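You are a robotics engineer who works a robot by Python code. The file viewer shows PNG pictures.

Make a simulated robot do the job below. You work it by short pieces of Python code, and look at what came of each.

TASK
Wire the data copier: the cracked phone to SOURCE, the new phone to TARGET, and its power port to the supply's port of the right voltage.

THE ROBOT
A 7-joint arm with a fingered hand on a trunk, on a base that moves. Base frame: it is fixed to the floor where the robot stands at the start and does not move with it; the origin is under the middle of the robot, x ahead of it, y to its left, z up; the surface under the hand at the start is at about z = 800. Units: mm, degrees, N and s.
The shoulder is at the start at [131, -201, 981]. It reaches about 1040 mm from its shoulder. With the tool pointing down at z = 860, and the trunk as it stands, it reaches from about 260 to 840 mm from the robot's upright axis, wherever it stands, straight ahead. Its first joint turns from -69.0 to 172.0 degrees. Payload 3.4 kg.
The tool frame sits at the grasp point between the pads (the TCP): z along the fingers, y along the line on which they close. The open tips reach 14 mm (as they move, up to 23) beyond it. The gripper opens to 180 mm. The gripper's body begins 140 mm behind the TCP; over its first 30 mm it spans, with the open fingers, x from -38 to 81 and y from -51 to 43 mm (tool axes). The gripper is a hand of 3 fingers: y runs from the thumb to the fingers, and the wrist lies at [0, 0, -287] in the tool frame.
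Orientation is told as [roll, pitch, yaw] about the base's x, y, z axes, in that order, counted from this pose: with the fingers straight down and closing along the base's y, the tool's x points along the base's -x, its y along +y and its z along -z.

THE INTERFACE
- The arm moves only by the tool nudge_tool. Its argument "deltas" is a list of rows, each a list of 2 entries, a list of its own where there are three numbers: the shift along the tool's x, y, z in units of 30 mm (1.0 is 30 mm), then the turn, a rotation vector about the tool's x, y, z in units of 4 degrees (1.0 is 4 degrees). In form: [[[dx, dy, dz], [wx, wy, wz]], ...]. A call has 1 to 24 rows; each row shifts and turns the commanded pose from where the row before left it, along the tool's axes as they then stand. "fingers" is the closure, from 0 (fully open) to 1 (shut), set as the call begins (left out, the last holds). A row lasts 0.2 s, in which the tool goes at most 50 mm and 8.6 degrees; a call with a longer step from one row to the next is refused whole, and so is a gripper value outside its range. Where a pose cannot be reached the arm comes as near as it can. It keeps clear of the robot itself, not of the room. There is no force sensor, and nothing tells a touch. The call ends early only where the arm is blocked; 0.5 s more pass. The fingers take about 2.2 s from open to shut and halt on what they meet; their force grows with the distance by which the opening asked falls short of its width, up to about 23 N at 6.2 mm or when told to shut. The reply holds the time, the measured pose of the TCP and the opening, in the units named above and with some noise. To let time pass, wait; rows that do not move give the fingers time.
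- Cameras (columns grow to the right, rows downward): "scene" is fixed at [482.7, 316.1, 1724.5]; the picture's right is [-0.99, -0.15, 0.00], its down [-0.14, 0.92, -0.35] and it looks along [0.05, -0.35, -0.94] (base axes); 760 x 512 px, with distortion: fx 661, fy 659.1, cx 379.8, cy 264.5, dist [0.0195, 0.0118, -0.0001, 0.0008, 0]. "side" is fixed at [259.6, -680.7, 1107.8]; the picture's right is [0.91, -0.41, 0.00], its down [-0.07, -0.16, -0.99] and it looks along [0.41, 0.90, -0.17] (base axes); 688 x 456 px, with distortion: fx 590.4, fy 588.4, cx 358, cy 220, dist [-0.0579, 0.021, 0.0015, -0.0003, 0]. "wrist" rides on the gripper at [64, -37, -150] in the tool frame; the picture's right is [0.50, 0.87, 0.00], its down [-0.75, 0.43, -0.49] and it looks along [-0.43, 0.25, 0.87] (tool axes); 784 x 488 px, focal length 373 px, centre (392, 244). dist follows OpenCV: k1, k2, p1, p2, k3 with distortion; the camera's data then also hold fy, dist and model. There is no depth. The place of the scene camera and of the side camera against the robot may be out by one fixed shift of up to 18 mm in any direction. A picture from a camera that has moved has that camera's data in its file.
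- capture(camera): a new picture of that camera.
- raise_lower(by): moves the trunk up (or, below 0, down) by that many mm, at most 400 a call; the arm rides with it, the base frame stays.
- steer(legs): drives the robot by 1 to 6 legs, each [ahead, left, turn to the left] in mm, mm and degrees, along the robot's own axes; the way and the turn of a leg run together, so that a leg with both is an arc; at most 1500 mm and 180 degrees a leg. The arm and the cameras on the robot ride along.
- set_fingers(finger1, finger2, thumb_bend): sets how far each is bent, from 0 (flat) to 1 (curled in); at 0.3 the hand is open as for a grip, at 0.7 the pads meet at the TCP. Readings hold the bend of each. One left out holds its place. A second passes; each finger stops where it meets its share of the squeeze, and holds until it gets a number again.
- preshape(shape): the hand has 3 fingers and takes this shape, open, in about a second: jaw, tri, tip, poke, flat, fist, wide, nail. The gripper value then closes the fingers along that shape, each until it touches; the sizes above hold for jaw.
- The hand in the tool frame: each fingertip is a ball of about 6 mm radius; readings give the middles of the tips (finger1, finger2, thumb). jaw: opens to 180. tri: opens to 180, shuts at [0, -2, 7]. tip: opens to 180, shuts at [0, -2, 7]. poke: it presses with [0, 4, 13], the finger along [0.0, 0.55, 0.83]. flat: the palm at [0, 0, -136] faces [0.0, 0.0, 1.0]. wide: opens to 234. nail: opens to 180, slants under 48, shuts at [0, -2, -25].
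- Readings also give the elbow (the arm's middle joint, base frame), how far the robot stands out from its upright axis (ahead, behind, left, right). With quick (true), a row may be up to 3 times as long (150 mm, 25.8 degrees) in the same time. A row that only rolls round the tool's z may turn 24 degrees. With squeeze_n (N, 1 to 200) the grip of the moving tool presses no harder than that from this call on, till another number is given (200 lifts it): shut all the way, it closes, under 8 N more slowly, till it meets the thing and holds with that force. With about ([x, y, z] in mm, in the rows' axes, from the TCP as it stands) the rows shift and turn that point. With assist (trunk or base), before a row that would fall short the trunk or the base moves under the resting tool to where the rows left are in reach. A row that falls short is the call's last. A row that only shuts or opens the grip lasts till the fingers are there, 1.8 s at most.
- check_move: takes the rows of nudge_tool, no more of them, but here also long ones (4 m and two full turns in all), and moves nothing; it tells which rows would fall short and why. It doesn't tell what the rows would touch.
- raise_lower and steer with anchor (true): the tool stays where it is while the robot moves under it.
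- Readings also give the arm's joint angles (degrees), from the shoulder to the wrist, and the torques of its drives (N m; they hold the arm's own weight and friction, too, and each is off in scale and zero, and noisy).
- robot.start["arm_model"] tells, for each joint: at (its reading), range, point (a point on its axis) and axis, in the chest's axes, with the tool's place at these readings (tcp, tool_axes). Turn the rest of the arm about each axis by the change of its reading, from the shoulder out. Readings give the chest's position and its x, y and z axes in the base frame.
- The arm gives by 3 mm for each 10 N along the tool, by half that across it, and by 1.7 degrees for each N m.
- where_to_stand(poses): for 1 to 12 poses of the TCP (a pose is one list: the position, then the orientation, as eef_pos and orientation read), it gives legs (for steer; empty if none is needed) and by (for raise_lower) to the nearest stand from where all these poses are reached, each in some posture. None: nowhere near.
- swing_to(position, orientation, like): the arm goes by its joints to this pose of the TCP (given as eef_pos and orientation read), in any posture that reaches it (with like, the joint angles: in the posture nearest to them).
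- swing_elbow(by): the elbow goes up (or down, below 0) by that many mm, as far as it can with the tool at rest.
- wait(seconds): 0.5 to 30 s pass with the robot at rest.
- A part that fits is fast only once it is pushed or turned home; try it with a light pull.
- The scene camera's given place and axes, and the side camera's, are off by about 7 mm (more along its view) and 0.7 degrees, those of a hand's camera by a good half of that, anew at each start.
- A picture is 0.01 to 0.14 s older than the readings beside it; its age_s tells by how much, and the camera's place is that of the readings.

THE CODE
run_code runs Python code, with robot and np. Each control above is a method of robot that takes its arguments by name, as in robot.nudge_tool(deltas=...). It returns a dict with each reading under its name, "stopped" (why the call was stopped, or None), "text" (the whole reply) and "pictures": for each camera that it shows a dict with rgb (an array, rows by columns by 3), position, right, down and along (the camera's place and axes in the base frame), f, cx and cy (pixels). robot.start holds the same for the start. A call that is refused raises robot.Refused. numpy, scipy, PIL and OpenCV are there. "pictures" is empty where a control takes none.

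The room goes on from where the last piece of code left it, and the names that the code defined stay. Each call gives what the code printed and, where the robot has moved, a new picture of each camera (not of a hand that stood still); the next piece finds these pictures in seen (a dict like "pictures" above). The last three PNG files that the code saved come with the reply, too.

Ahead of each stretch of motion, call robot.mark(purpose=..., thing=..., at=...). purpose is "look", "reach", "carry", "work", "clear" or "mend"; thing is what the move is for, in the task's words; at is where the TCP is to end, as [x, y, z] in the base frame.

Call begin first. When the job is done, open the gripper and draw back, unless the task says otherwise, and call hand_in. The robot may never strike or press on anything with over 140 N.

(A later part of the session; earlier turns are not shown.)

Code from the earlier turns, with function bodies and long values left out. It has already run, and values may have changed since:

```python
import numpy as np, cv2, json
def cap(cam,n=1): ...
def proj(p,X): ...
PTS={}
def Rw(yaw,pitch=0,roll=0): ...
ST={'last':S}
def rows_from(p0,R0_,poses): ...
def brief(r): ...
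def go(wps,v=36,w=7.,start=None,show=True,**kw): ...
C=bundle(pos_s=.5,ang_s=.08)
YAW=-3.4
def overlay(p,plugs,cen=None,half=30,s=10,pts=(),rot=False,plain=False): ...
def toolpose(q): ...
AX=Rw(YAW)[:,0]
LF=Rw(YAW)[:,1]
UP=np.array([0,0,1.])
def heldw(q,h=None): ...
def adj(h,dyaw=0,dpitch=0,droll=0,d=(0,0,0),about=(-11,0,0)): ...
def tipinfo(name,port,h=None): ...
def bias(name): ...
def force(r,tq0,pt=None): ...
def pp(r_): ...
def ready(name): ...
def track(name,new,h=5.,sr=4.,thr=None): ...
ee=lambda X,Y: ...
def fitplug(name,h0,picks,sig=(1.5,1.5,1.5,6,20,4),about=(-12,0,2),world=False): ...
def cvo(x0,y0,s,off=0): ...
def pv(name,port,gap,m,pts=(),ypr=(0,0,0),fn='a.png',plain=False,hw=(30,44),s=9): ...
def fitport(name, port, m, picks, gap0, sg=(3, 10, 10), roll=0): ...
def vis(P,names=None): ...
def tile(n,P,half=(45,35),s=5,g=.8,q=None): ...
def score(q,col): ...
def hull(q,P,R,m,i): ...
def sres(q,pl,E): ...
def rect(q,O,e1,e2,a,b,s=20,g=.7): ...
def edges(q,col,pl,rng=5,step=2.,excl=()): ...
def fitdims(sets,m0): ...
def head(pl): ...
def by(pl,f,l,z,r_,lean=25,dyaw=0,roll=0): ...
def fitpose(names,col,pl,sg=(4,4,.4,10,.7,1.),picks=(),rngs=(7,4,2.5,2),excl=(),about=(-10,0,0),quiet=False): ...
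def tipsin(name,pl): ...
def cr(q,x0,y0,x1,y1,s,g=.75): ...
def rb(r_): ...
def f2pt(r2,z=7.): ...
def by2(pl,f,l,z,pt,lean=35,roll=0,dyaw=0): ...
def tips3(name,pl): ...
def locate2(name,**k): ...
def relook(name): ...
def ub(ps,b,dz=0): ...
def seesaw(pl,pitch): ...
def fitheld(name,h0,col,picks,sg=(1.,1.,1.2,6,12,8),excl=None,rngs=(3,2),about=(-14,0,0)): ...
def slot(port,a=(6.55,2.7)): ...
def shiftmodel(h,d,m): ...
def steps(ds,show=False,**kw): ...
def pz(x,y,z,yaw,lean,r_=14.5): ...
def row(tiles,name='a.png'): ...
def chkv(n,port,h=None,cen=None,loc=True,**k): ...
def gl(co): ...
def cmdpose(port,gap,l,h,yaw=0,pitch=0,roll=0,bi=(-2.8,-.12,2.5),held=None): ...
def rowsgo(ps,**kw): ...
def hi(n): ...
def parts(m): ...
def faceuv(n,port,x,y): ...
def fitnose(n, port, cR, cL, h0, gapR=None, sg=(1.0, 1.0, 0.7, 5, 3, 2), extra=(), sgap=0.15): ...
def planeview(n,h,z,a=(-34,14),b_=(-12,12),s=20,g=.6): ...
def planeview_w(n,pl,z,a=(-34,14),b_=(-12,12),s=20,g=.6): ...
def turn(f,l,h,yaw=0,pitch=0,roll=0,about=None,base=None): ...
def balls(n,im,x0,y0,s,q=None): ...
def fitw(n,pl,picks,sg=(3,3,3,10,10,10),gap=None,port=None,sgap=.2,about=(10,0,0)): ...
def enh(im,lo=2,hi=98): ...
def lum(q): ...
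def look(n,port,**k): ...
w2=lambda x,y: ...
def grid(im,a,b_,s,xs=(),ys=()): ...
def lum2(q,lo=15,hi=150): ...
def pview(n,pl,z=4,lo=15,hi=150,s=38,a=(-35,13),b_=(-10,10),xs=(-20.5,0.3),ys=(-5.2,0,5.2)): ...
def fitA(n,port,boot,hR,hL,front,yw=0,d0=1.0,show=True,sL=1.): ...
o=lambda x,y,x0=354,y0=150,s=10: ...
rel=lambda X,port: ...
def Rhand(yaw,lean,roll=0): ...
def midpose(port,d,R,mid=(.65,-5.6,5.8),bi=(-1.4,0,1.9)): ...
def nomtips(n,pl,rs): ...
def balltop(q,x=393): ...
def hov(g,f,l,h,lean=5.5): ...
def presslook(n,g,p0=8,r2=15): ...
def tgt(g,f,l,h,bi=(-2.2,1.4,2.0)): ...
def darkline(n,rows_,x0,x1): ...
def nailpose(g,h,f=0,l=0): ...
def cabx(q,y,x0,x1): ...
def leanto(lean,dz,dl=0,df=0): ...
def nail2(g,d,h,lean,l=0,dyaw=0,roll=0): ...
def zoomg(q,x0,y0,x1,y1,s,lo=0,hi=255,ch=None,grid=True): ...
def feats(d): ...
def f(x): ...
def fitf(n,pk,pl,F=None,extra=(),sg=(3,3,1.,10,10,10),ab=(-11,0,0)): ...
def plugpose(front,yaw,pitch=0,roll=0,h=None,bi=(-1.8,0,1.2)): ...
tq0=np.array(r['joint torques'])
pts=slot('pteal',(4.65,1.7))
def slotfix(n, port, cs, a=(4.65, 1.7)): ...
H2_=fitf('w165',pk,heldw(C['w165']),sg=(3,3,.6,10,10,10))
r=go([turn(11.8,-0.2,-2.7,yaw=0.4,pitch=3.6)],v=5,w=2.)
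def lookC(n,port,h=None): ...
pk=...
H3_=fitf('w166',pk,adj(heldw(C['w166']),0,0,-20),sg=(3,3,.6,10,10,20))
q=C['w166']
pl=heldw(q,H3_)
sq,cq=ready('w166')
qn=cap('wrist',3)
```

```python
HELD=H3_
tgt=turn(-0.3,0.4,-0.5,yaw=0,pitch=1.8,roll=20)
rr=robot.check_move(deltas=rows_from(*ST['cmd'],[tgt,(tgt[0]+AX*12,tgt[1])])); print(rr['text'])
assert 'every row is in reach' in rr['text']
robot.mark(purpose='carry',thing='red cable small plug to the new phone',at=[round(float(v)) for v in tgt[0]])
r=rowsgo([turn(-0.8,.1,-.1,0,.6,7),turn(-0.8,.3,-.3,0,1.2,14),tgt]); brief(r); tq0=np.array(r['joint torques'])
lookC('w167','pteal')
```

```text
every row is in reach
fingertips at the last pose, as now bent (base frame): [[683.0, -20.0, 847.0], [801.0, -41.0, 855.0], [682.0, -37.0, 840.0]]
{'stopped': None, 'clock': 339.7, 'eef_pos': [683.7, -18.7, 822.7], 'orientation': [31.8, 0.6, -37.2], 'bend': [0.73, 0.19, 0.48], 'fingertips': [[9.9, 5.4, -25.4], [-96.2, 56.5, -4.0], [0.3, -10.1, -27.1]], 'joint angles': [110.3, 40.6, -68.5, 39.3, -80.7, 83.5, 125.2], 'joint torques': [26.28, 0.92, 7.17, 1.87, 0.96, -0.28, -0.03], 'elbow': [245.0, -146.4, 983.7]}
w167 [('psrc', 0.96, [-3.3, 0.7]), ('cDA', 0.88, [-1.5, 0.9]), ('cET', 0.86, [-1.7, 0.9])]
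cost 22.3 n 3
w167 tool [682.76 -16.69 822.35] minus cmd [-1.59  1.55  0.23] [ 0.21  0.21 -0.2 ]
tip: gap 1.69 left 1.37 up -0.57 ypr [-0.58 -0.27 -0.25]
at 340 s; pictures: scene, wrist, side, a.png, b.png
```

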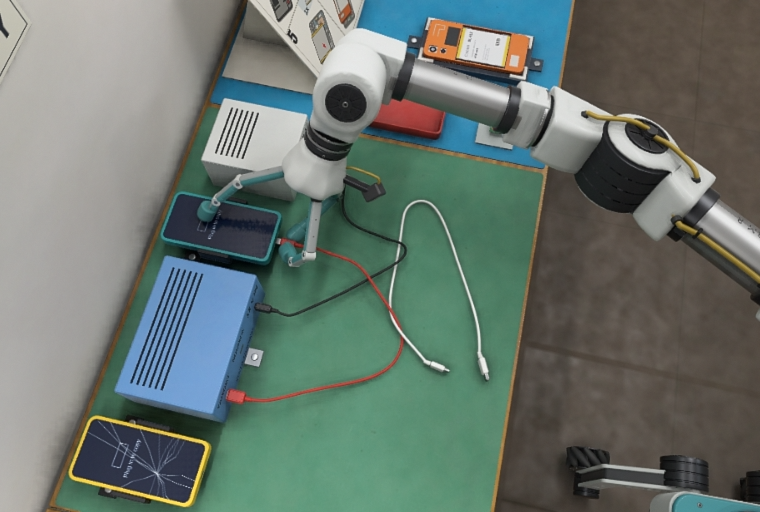

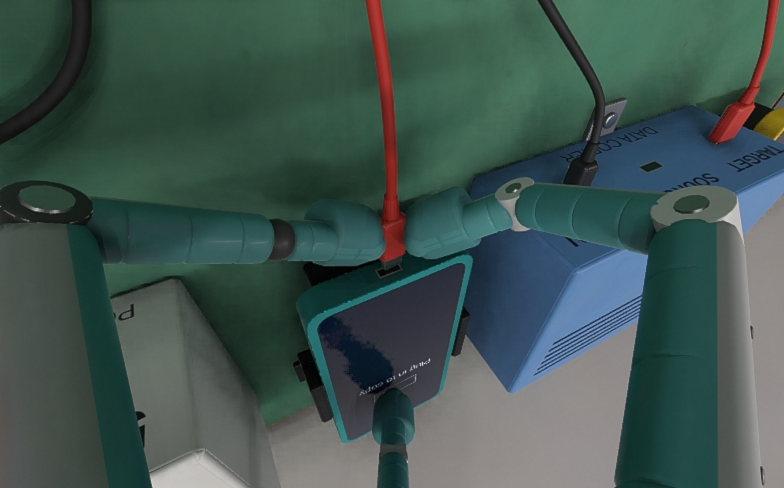

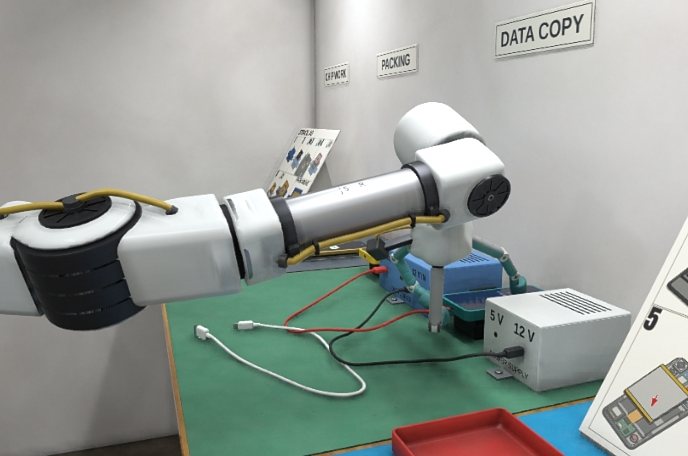

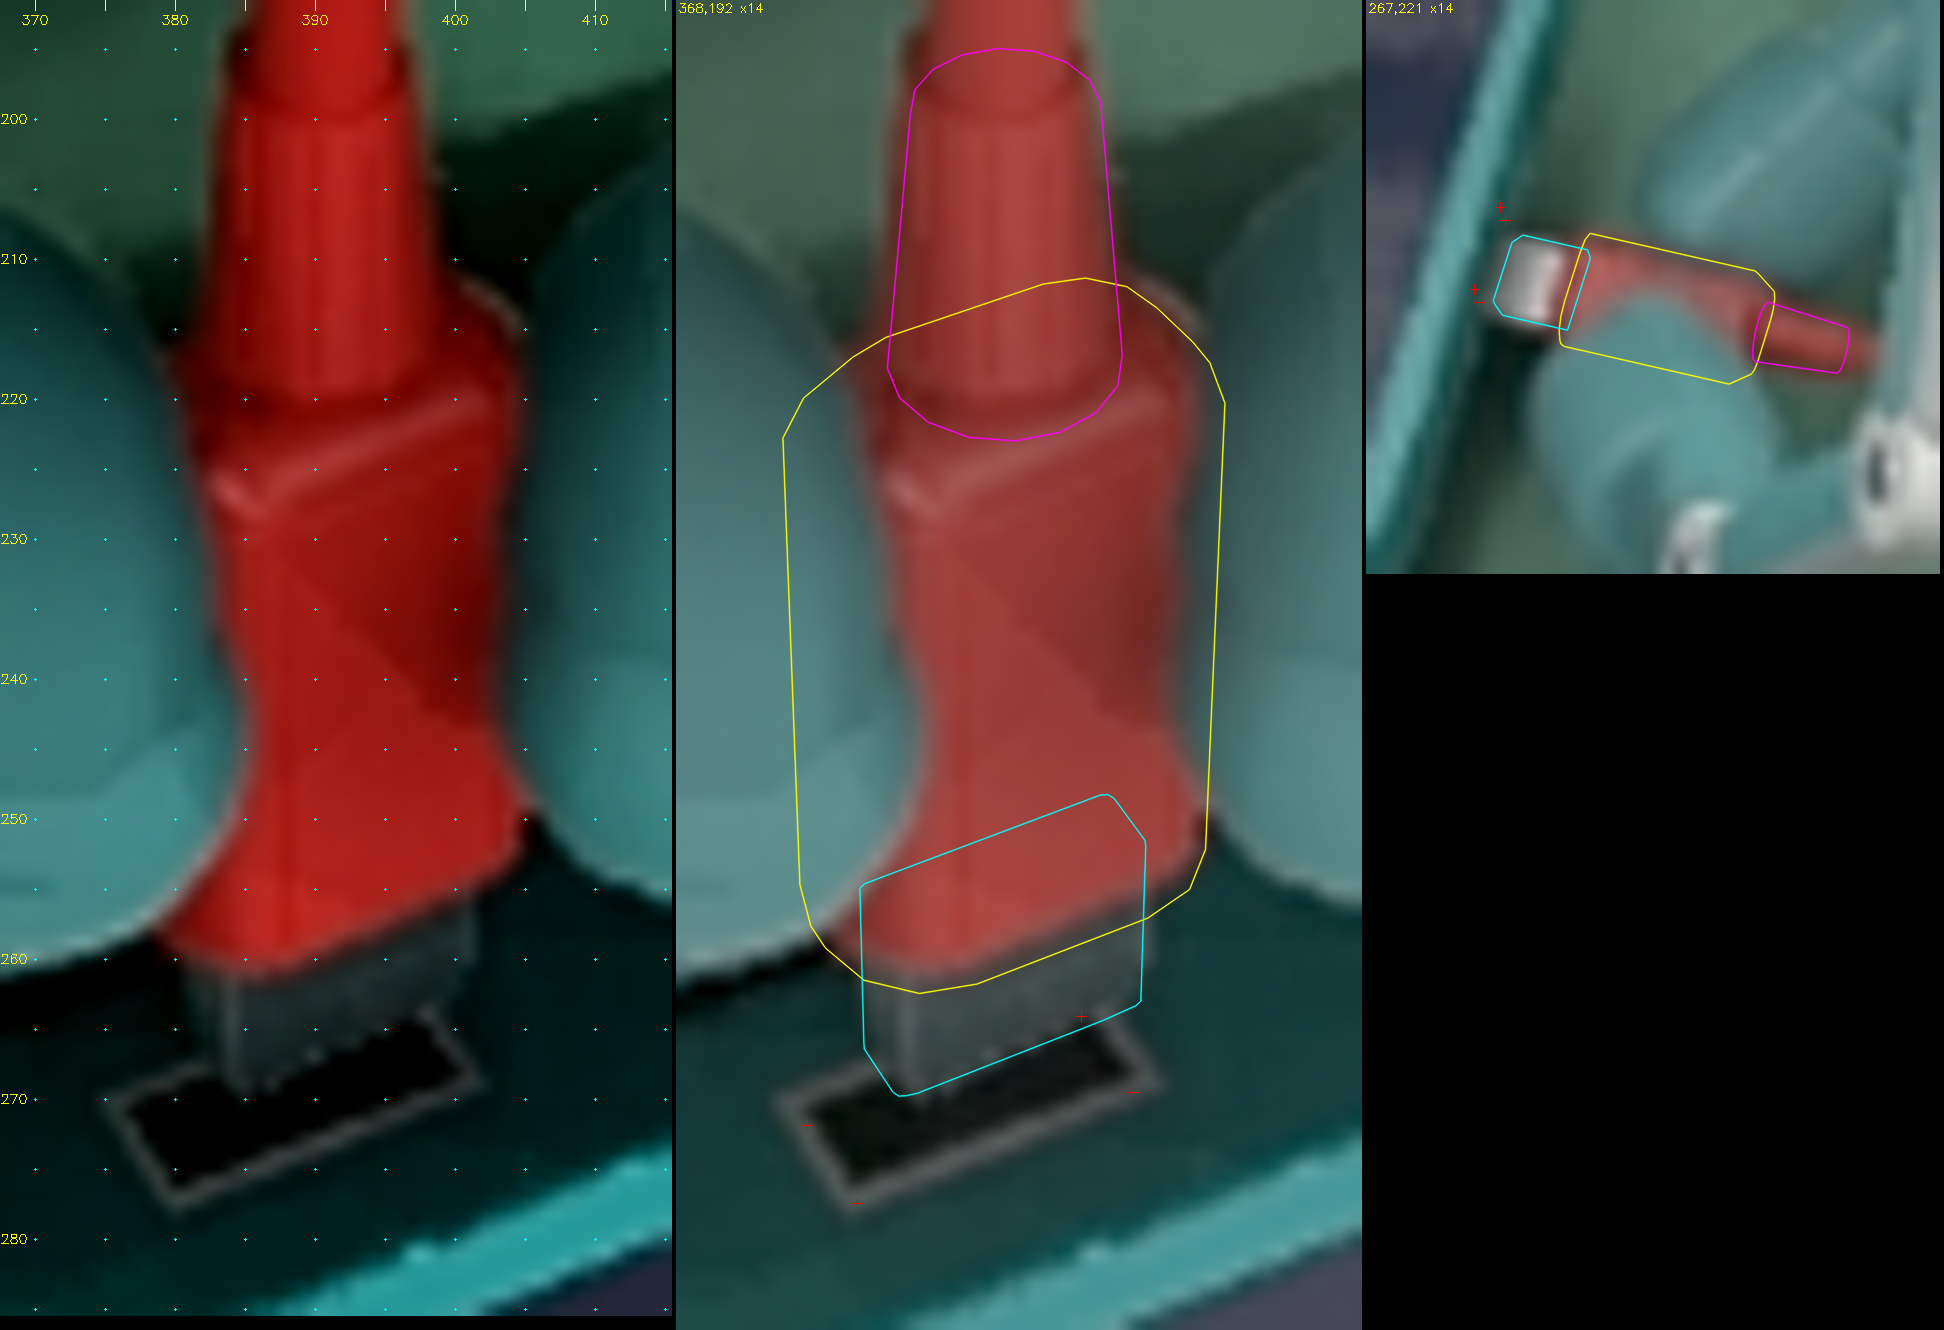

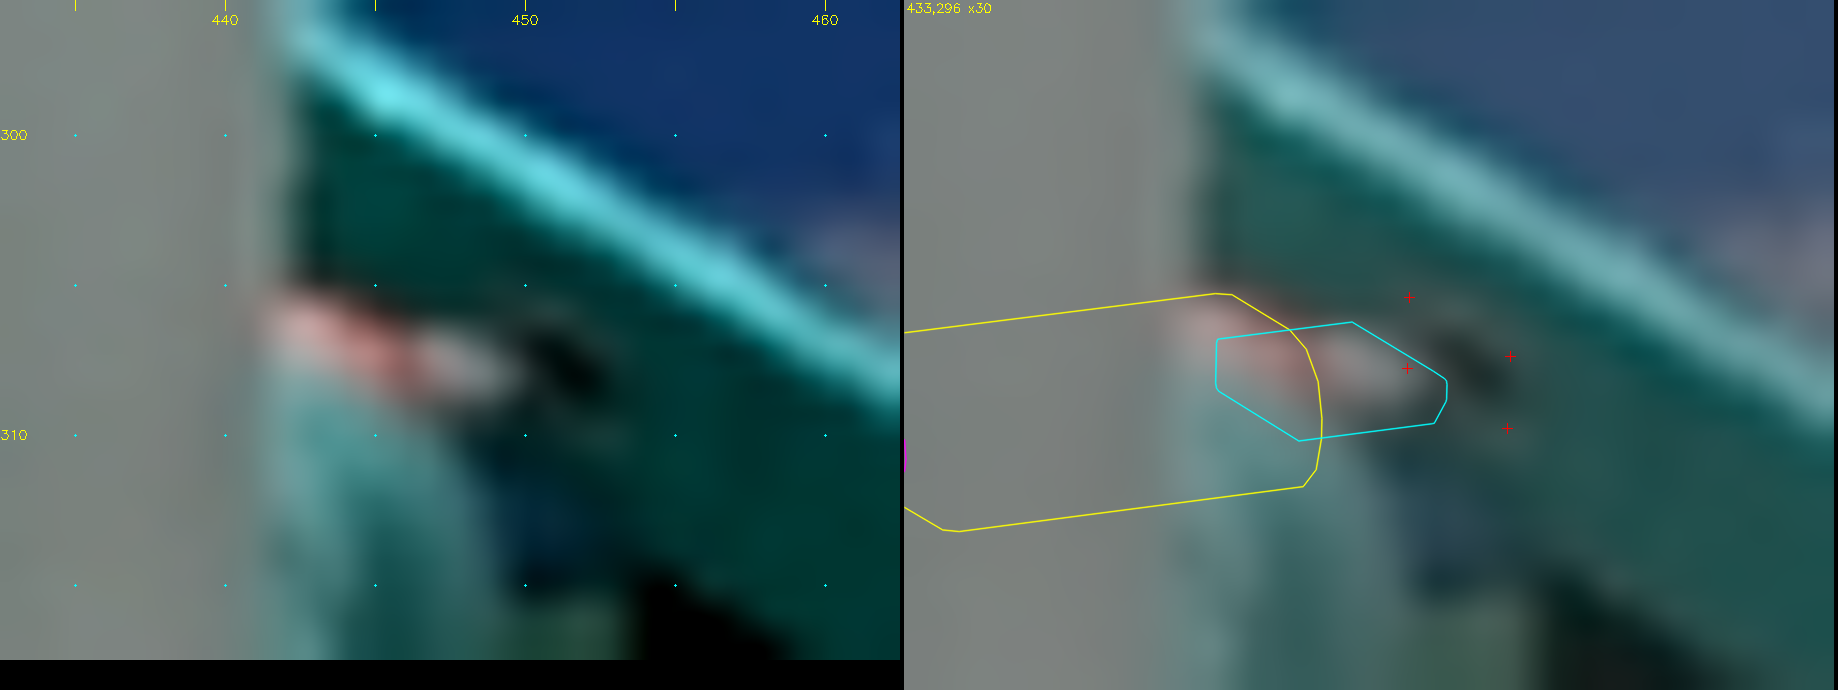

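```python
def slotfix(n,port,cs,a=(4.65,1.7)):
    q=C[n]; ij=((-1,-1),(1,-1),(-1,1),(1,1)); X=[PTS[port]+LF*a[0]*i+UP*a[1]*j for (i,j),c in zip(ij,cs) if c is not None]
    d=(np.array([c for c in cs if c is not None])-proj(q,X)); print('slot px off',d.round(1).tolist()); d=d.mean(0)
    dep=(PTS[port]-q['position'])@q['along']; q['position']=q['position']-(q['right']*d[0]+q['down']*d[1])*dep/q['f']
slotfix('w167','pteal',[(376.2,271.0),None,(380.2,276.7),(400.3,268.7)])
sq,cq=ready('w167')
pk={'rR':(387.2,229.6),'fR':(387.5,261.0),'fL':(403.2,253.3),'sR':(385.0,270.0),'sL':(400.0,262.7),'bL':(396.8,195.0),'bR':(383.8,197.3)}
H4_=fitf('w167',pk,heldw(C['w167']),sg=(3,3,.6,10,10,20)); tipinfo('w167','pteal',H4_)
q=C['w167']; pl=heldw(q,H4_)
P,R=toolpose(q); print('f2',P+R@np.array(r['fingertips'][1]))
row([overlay(sq,[pl],cen=(448,307),half=(12,9),s=30,pts=slot('pteal',(4.65,1.7))),zoomg(cq,272,230,300,250,26,20,200),cr(sq,480,255,545,305,7)])
row([overlay(q,[pl],cen=(390,260),half=(22,22),s=20,pts=slot('pteal',(4.65,1.7))),overlay(cq,[pl],cen=(286,240),half=(14,10),s=26,pts=slot('pteal',(4.65,1.7)))],'b.png')
```

```text
slot px off [[-0.7, -0.9], [-0.3, -0.8], [0.1, -0.9]]
dx [-0.37 -0.02  0.12  1.01 -0.11 -1.09] sd [0.67 0.31 0.58 0.34 0.57 1.36] res [-0.5  0.1  1.5 -3.   1.4  1.  -0.5 -1.3 -0.8  2.  -0.7 -3.4  0.6  3.8]
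P [680.77 -26.2  840.43] ypr [-2.97 -0.37 -1.35]
tips in plug [[-11.1, 7.6, 7.0], [-11.2, -9.2, -0.2]]
tip: gap 1.81 left 1.67 up -0.13 ypr [ 0.43 -0.37 -1.35]
f2 [787.68 -38.49 854.78]
at 340 s; pictures: a.png, b.png
```

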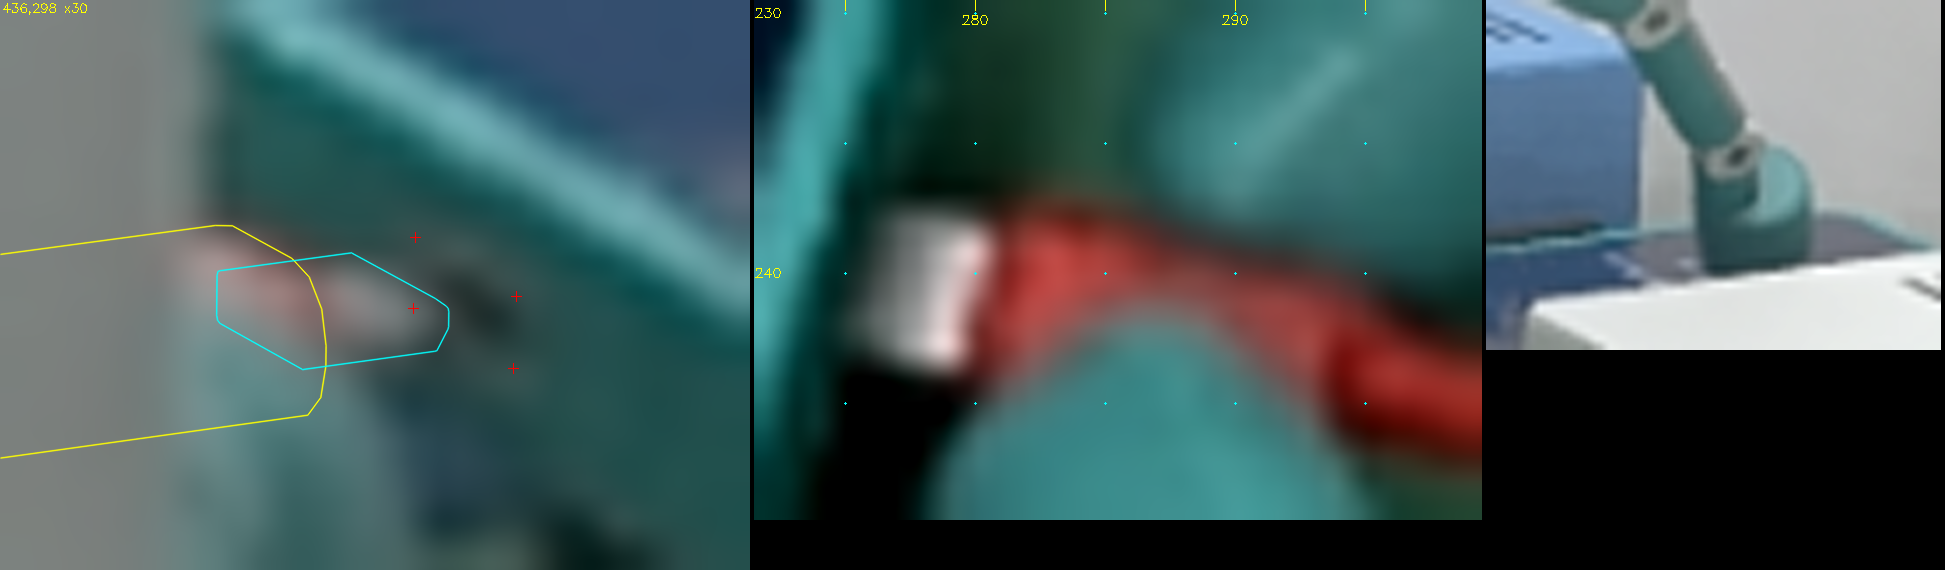

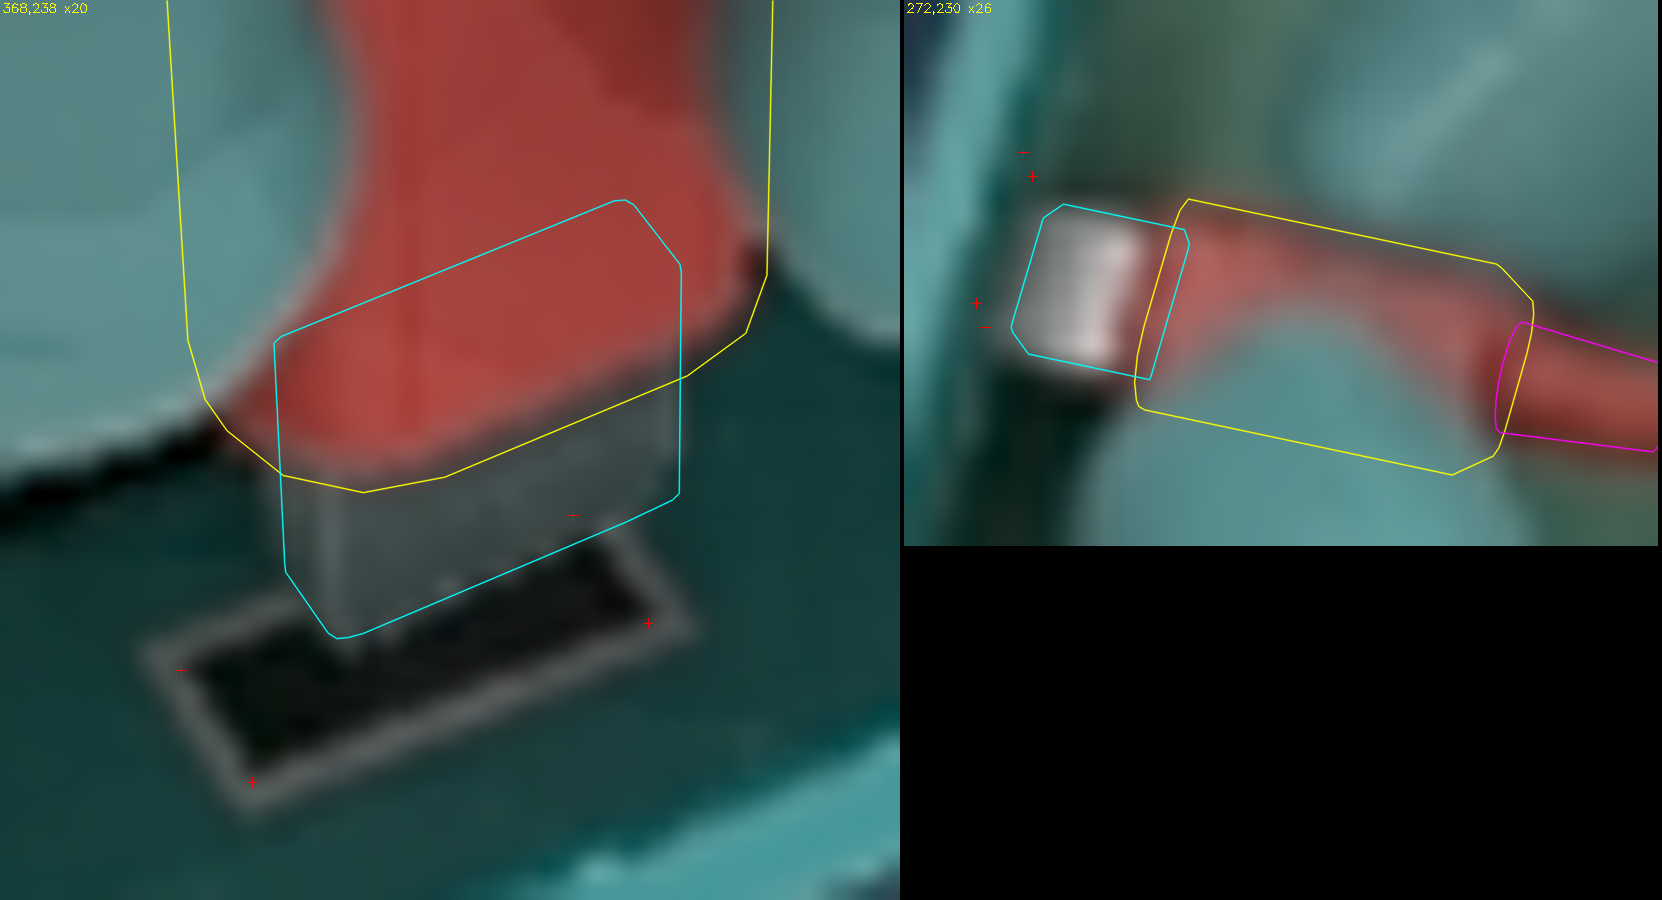

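```python
HELD=adj(H4_,0,0,-2.5)
r=robot.set_fingers(finger2=0.0); ST['last']=r; print(r['fingertips'])
r=rowsgo([turn(0,-0.9,0,0,0,1.8),turn(0.2,-1.7,0,0,0,3.6)]); brief(r); tq0=np.array(r['joint torques'])
lookC('w168','pteal')
```

```text
[[9.9, 5.4, -25.4], [-105.0, 61.3, -6.9], [0.3, -10.1, -27.1]]
{'stopped': None, 'clock': 341.4, 'eef_pos': [682.8, -18.3, 822.8], 'orientation': [34.6, 2.4, -37.2], 'bend': [0.73, 0.12, 0.48], 'fingertips': [[9.9, 5.4, -25.4], [-105.9, 61.5, -6.9], [0.3, -10.1, -27.1]], 'joint angles': [109.1, 40.9, -66.9, 38.1, -78.4, 83.4, 123.9], 'joint torques': [26.16, 1.12, 6.86, 1.56, 1.02, -0.44, -0.11], 'elbow': [240.2, -144.7, 976.6]}
w168 [('psrc', 0.96, [-2.5, 0.0]), ('cCE', 0.91, [-1.0, -0.1]), ('cDA', 0.87, [-0.7, 0.2])]
cost 16.8 n 3
w168 tool [682.13 -17.89 823.25] minus cmd [-2.39  0.95  0.5 ] [ 0.01  0.12 -0.24]
tip: gap 2.66 left -0.61 up -0.11 ypr [ 0.35 -0.5  -0.44]
at 341 s; pictures: scene, wrist, side, a.png, b.png
```

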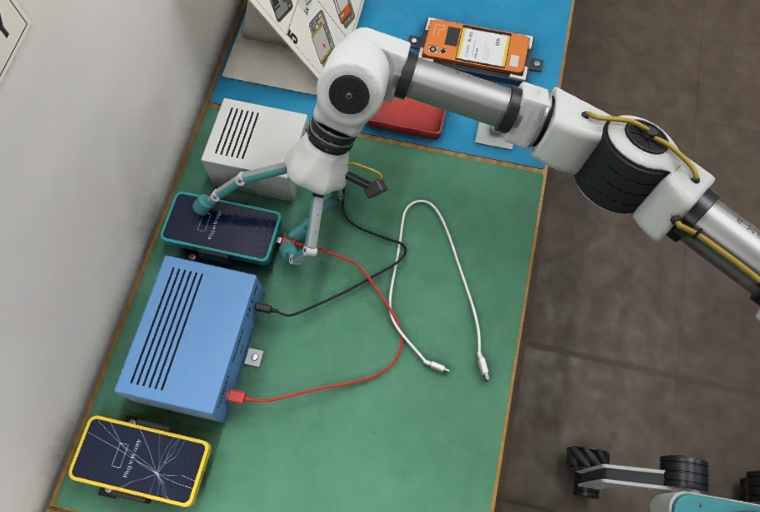

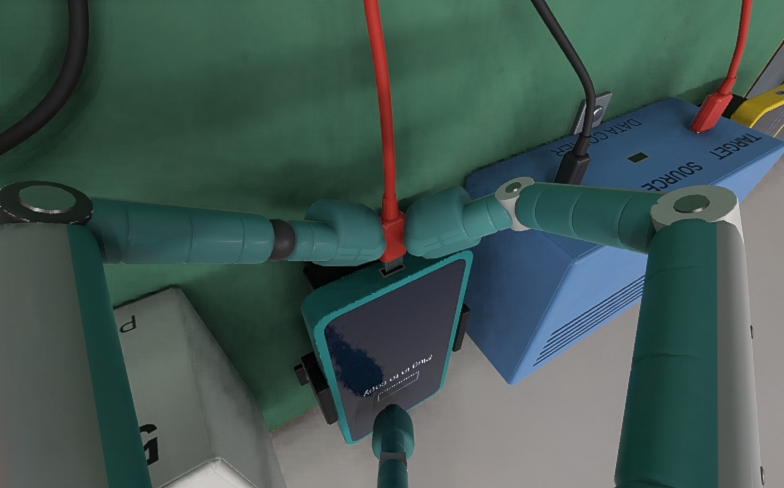

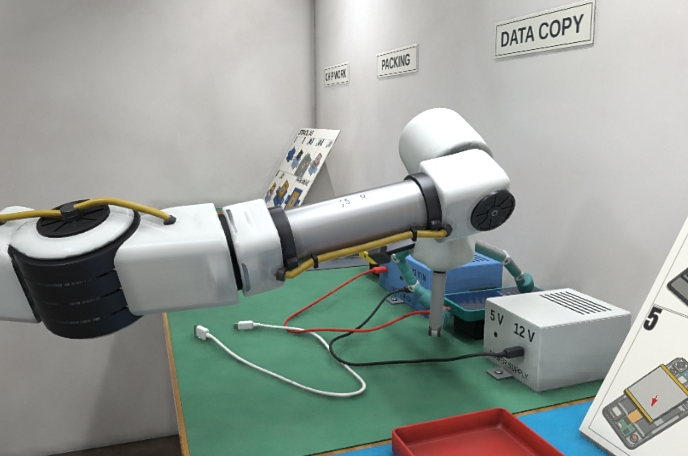

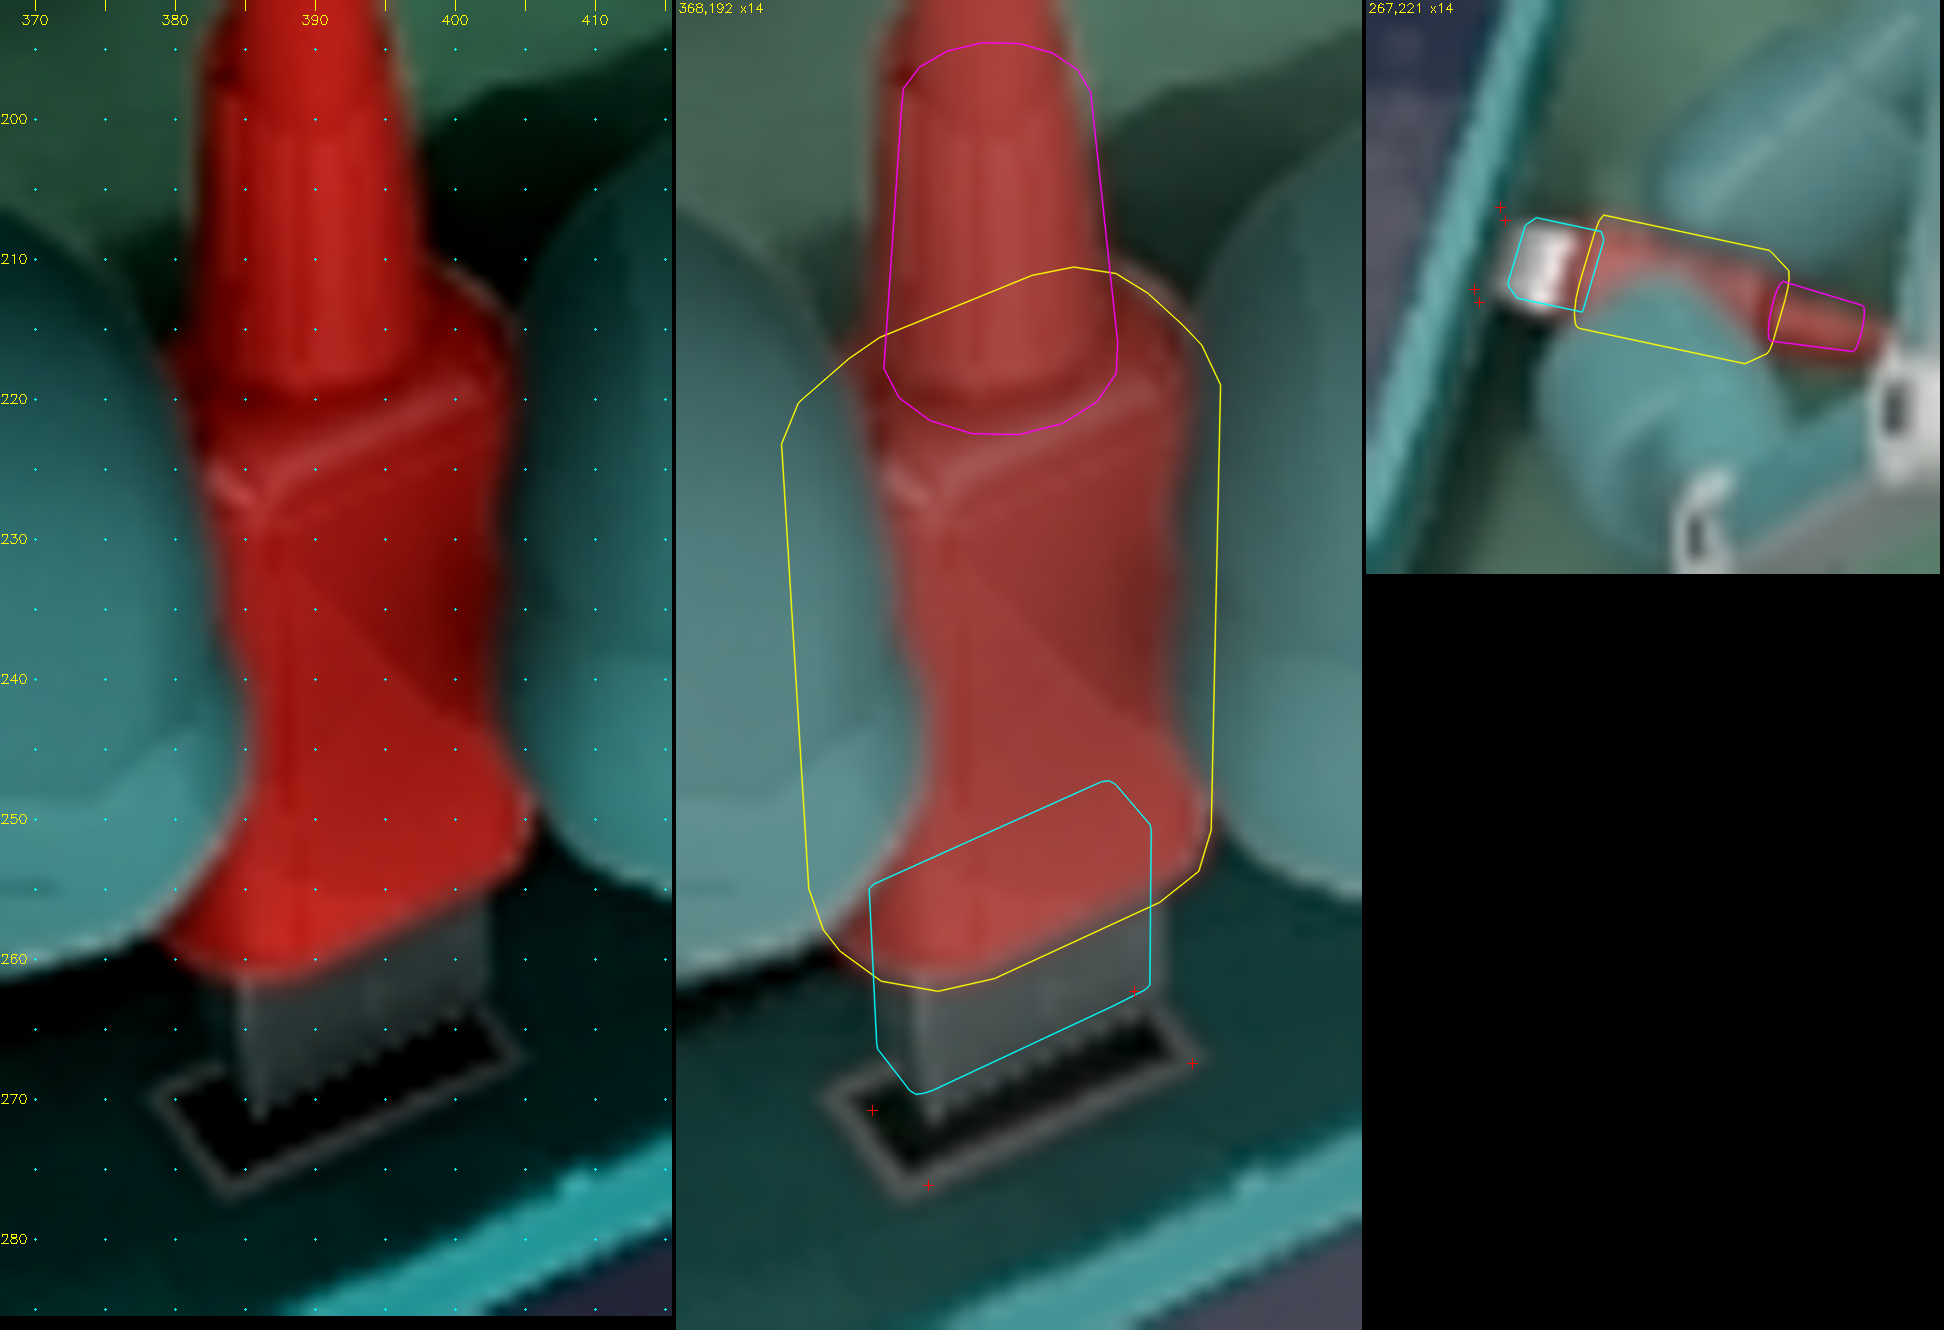

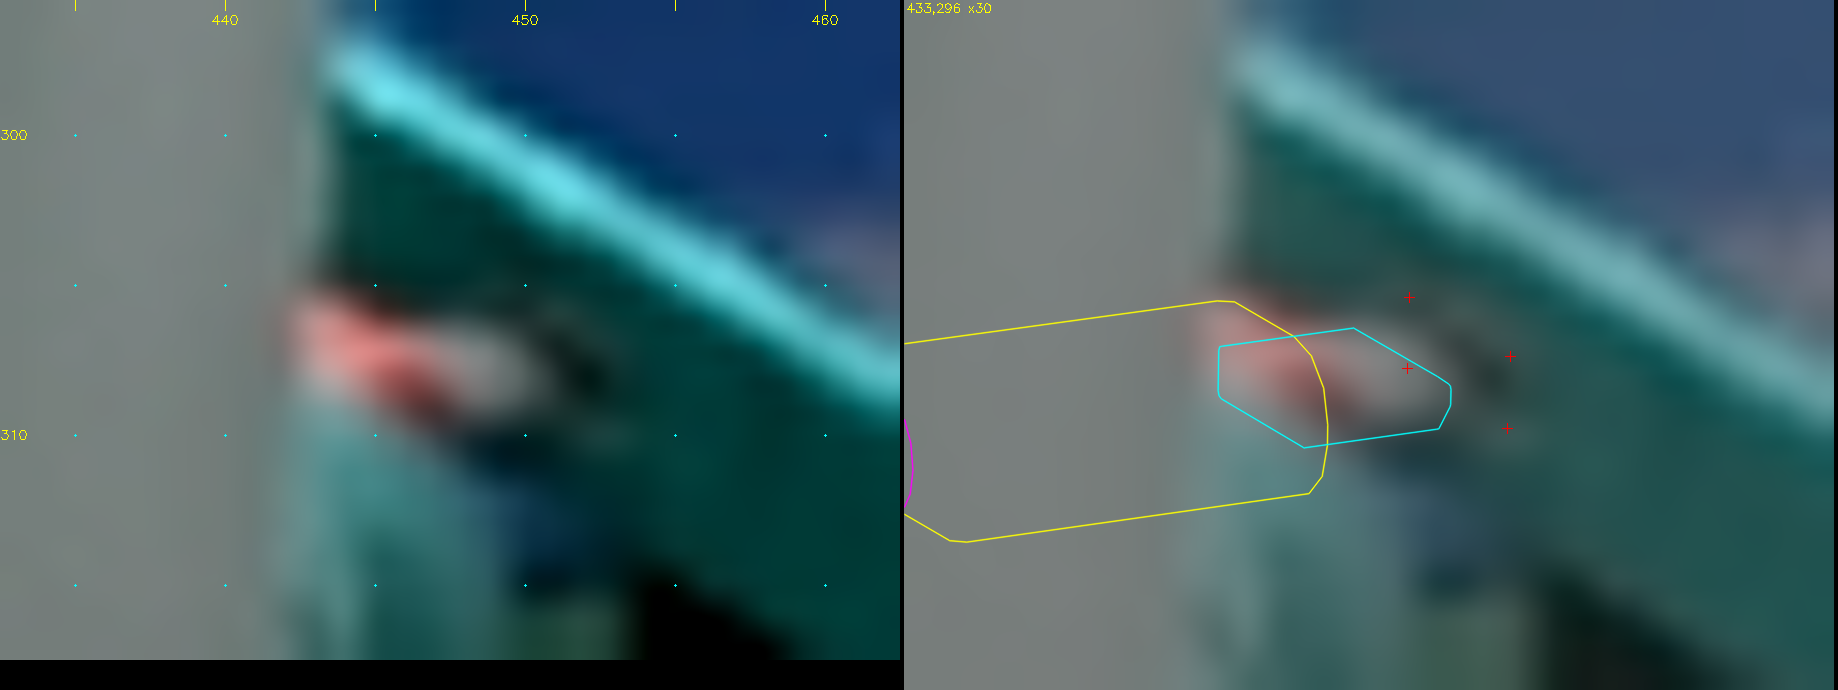

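```python
slotfix('w168','pteal',[(379.8,270.3),None,(384.0,275.5),(403.3,266.7)])
sq,cq=ready('w168')
pk={'rR':(387.0,229.0),'fR':(388.3,261.2),'fL':(403.6,253.2),'sR':(386.0,271.2),'sL':(401.0,263.6)}
H5_=fitf('w168',pk,heldw(C['w168']),sg=(3,3,.6,10,10,20),extra=[(C['w168'],(-29.2,0,0),(389.0,196.0),.5)]); tipinfo('w168','pteal',H5_)
q=C['w168']; pl=heldw(q,H5_)
P,R=toolpose(q); print('f2',P+R@np.array(r['fingertips'][1]))
pts=slot('pteal',(4.65,1.7))
row([overlay(sq,[pl],cen=(448,307),half=(12,9),s=30,pts=pts),overlay(cq,[pl],cen=(288,240),half=(18,10),s=26,pts=pts)])
row([overlay(q,[pl],cen=(390,260),half=(22,22),s=20,pts=pts),rect(lum(q),PTS['pteal'],-LF,UP,(-9,9),(-6,5),s=50,g=.6)],'b.png')
```

```text
slot px off [[-1.8, -0.5], [-1.6, -0.7], [-1.1, -0.8]]
dx [ 0.03 -0.14 -0.04  0.43 -2.01 -0.64] sd [0.67 0.35 0.56 0.41 0.58 1.64] res [-0.2  1.2  2.  -1.8  1.5  0.7 -0.3 -0.9 -2.1  0.9 -0.7 -1.1]
P [680.03 -28.05 841.29] ypr [-2.6  -2.51 -1.08]
tips in plug [[-10.8, 7.4, 7.5], [-11.3, -9.1, -0.7]]
tip: gap 2.44 left -0.16 up 1.02 ypr [ 0.8  -2.51 -1.08]
f2 [796.22 -45.25 859.92]
at 341 s; pictures: a.png, b.png
```

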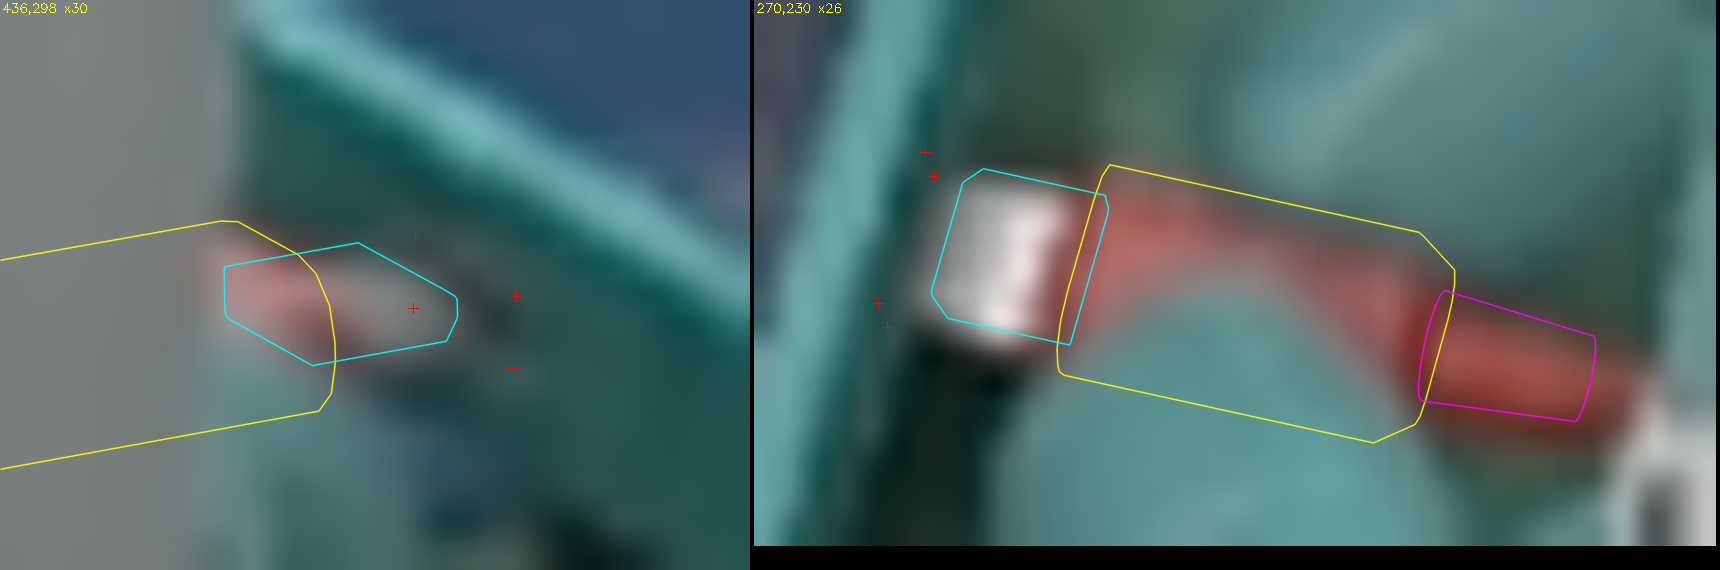

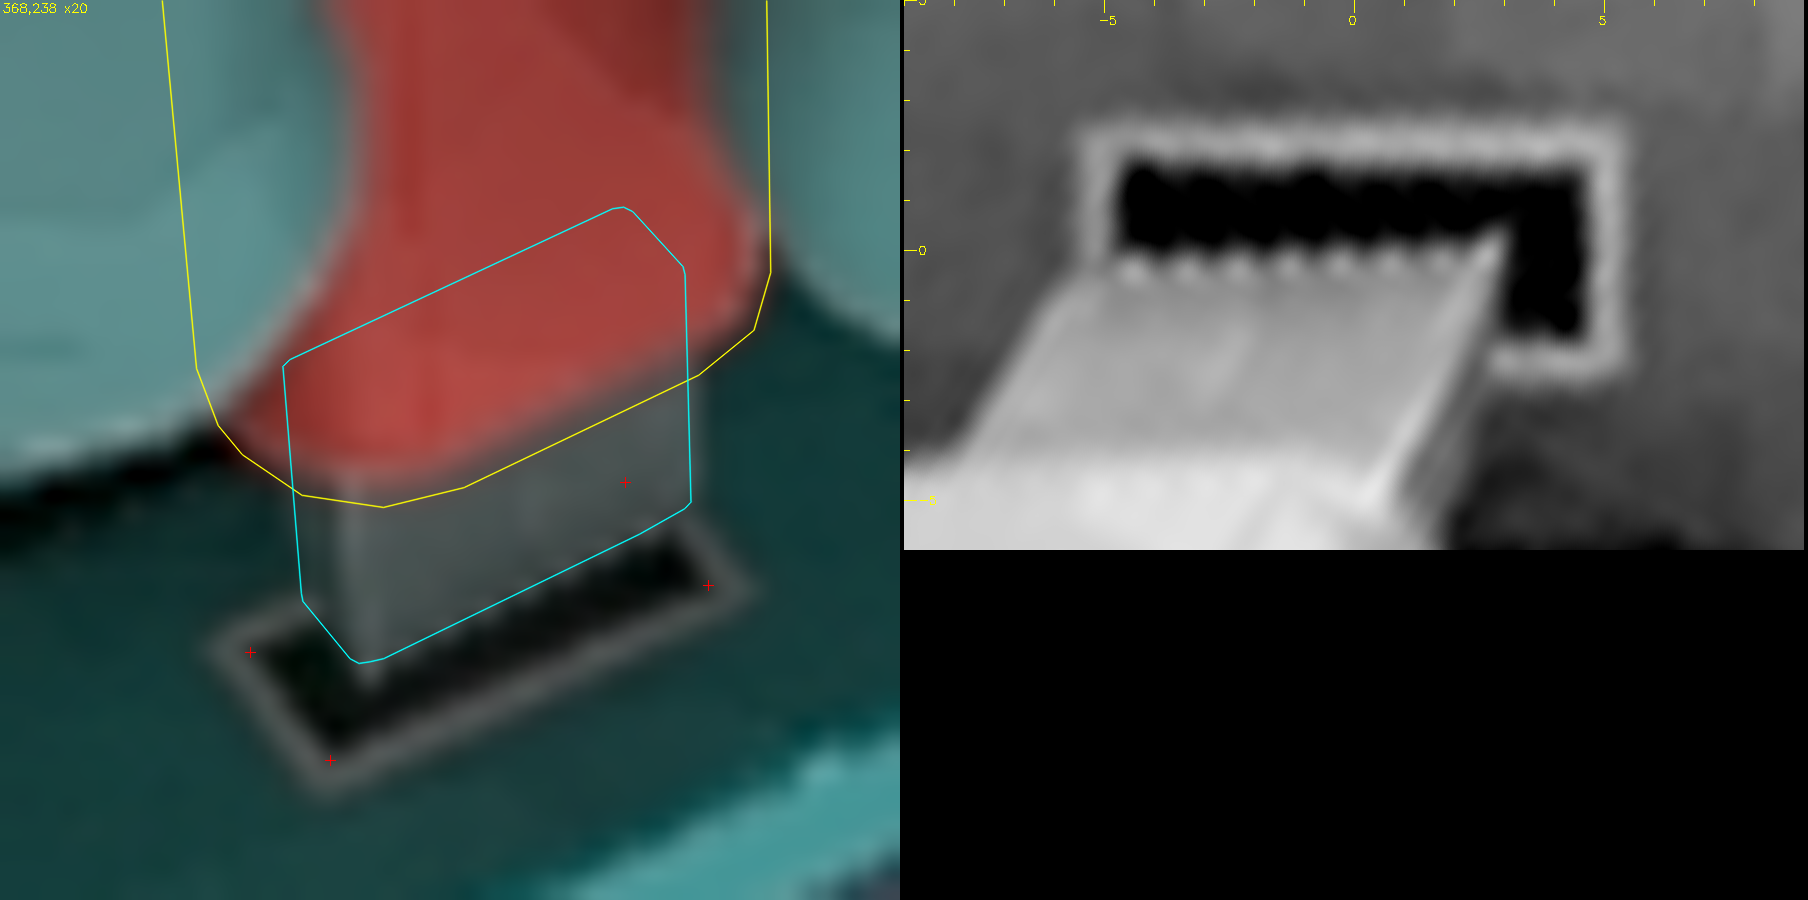

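```python
HELD=adj(H5_,0,0,0,d=(0.5,0.3,-0.6))
robot.mark(purpose='work',thing='red cable small plug into the new phone',at=[693,-19,823])
r=steps([(1.2,-.1,-.2),(2.4,-.2,-.3),(3.6,-.2,-.4)]); brief(r); print('F',force(r,tq0))
lookC('w169','pteal')
```

```text
{'stopped': None, 'clock': 342.1, 'eef_pos': [686.5, -18.3, 824.5], 'orientation': [34.6, 2.4, -37.2], 'bend': [0.72, 0.12, 0.48], 'fingertips': [[11.0, 5.0, -24.3], [-105.9, 61.5, -6.9], [0.3, -10.1, -27.1]], 'joint angles': [109.2, 40.3, -66.9, 36.9, -78.4, 83.4, 123.3], 'joint torques': [27.54, -0.27, 6.7, 1.54, 0.92, -0.92, -0.05], 'elbow': [246.9, -142.5, 977.2]}
F [ 1.91  0.43 -0.42]
w169 [('cCE', 0.91, [-3.1, 1.4]), ('cDA', 0.87, [-3.2, 2.1])]
cost 3.3 n 2
w169 tool [685.26 -17.96 823.86] minus cmd [-2.84  1.29  1.51] [-0.04  0.17 -0.18]
tip: gap -1.03 left -0.17 up 0.55 ypr [ 0.85 -2.47 -1.13]
at 342 s; pictures: scene, wrist, side, a.png, b.png
```

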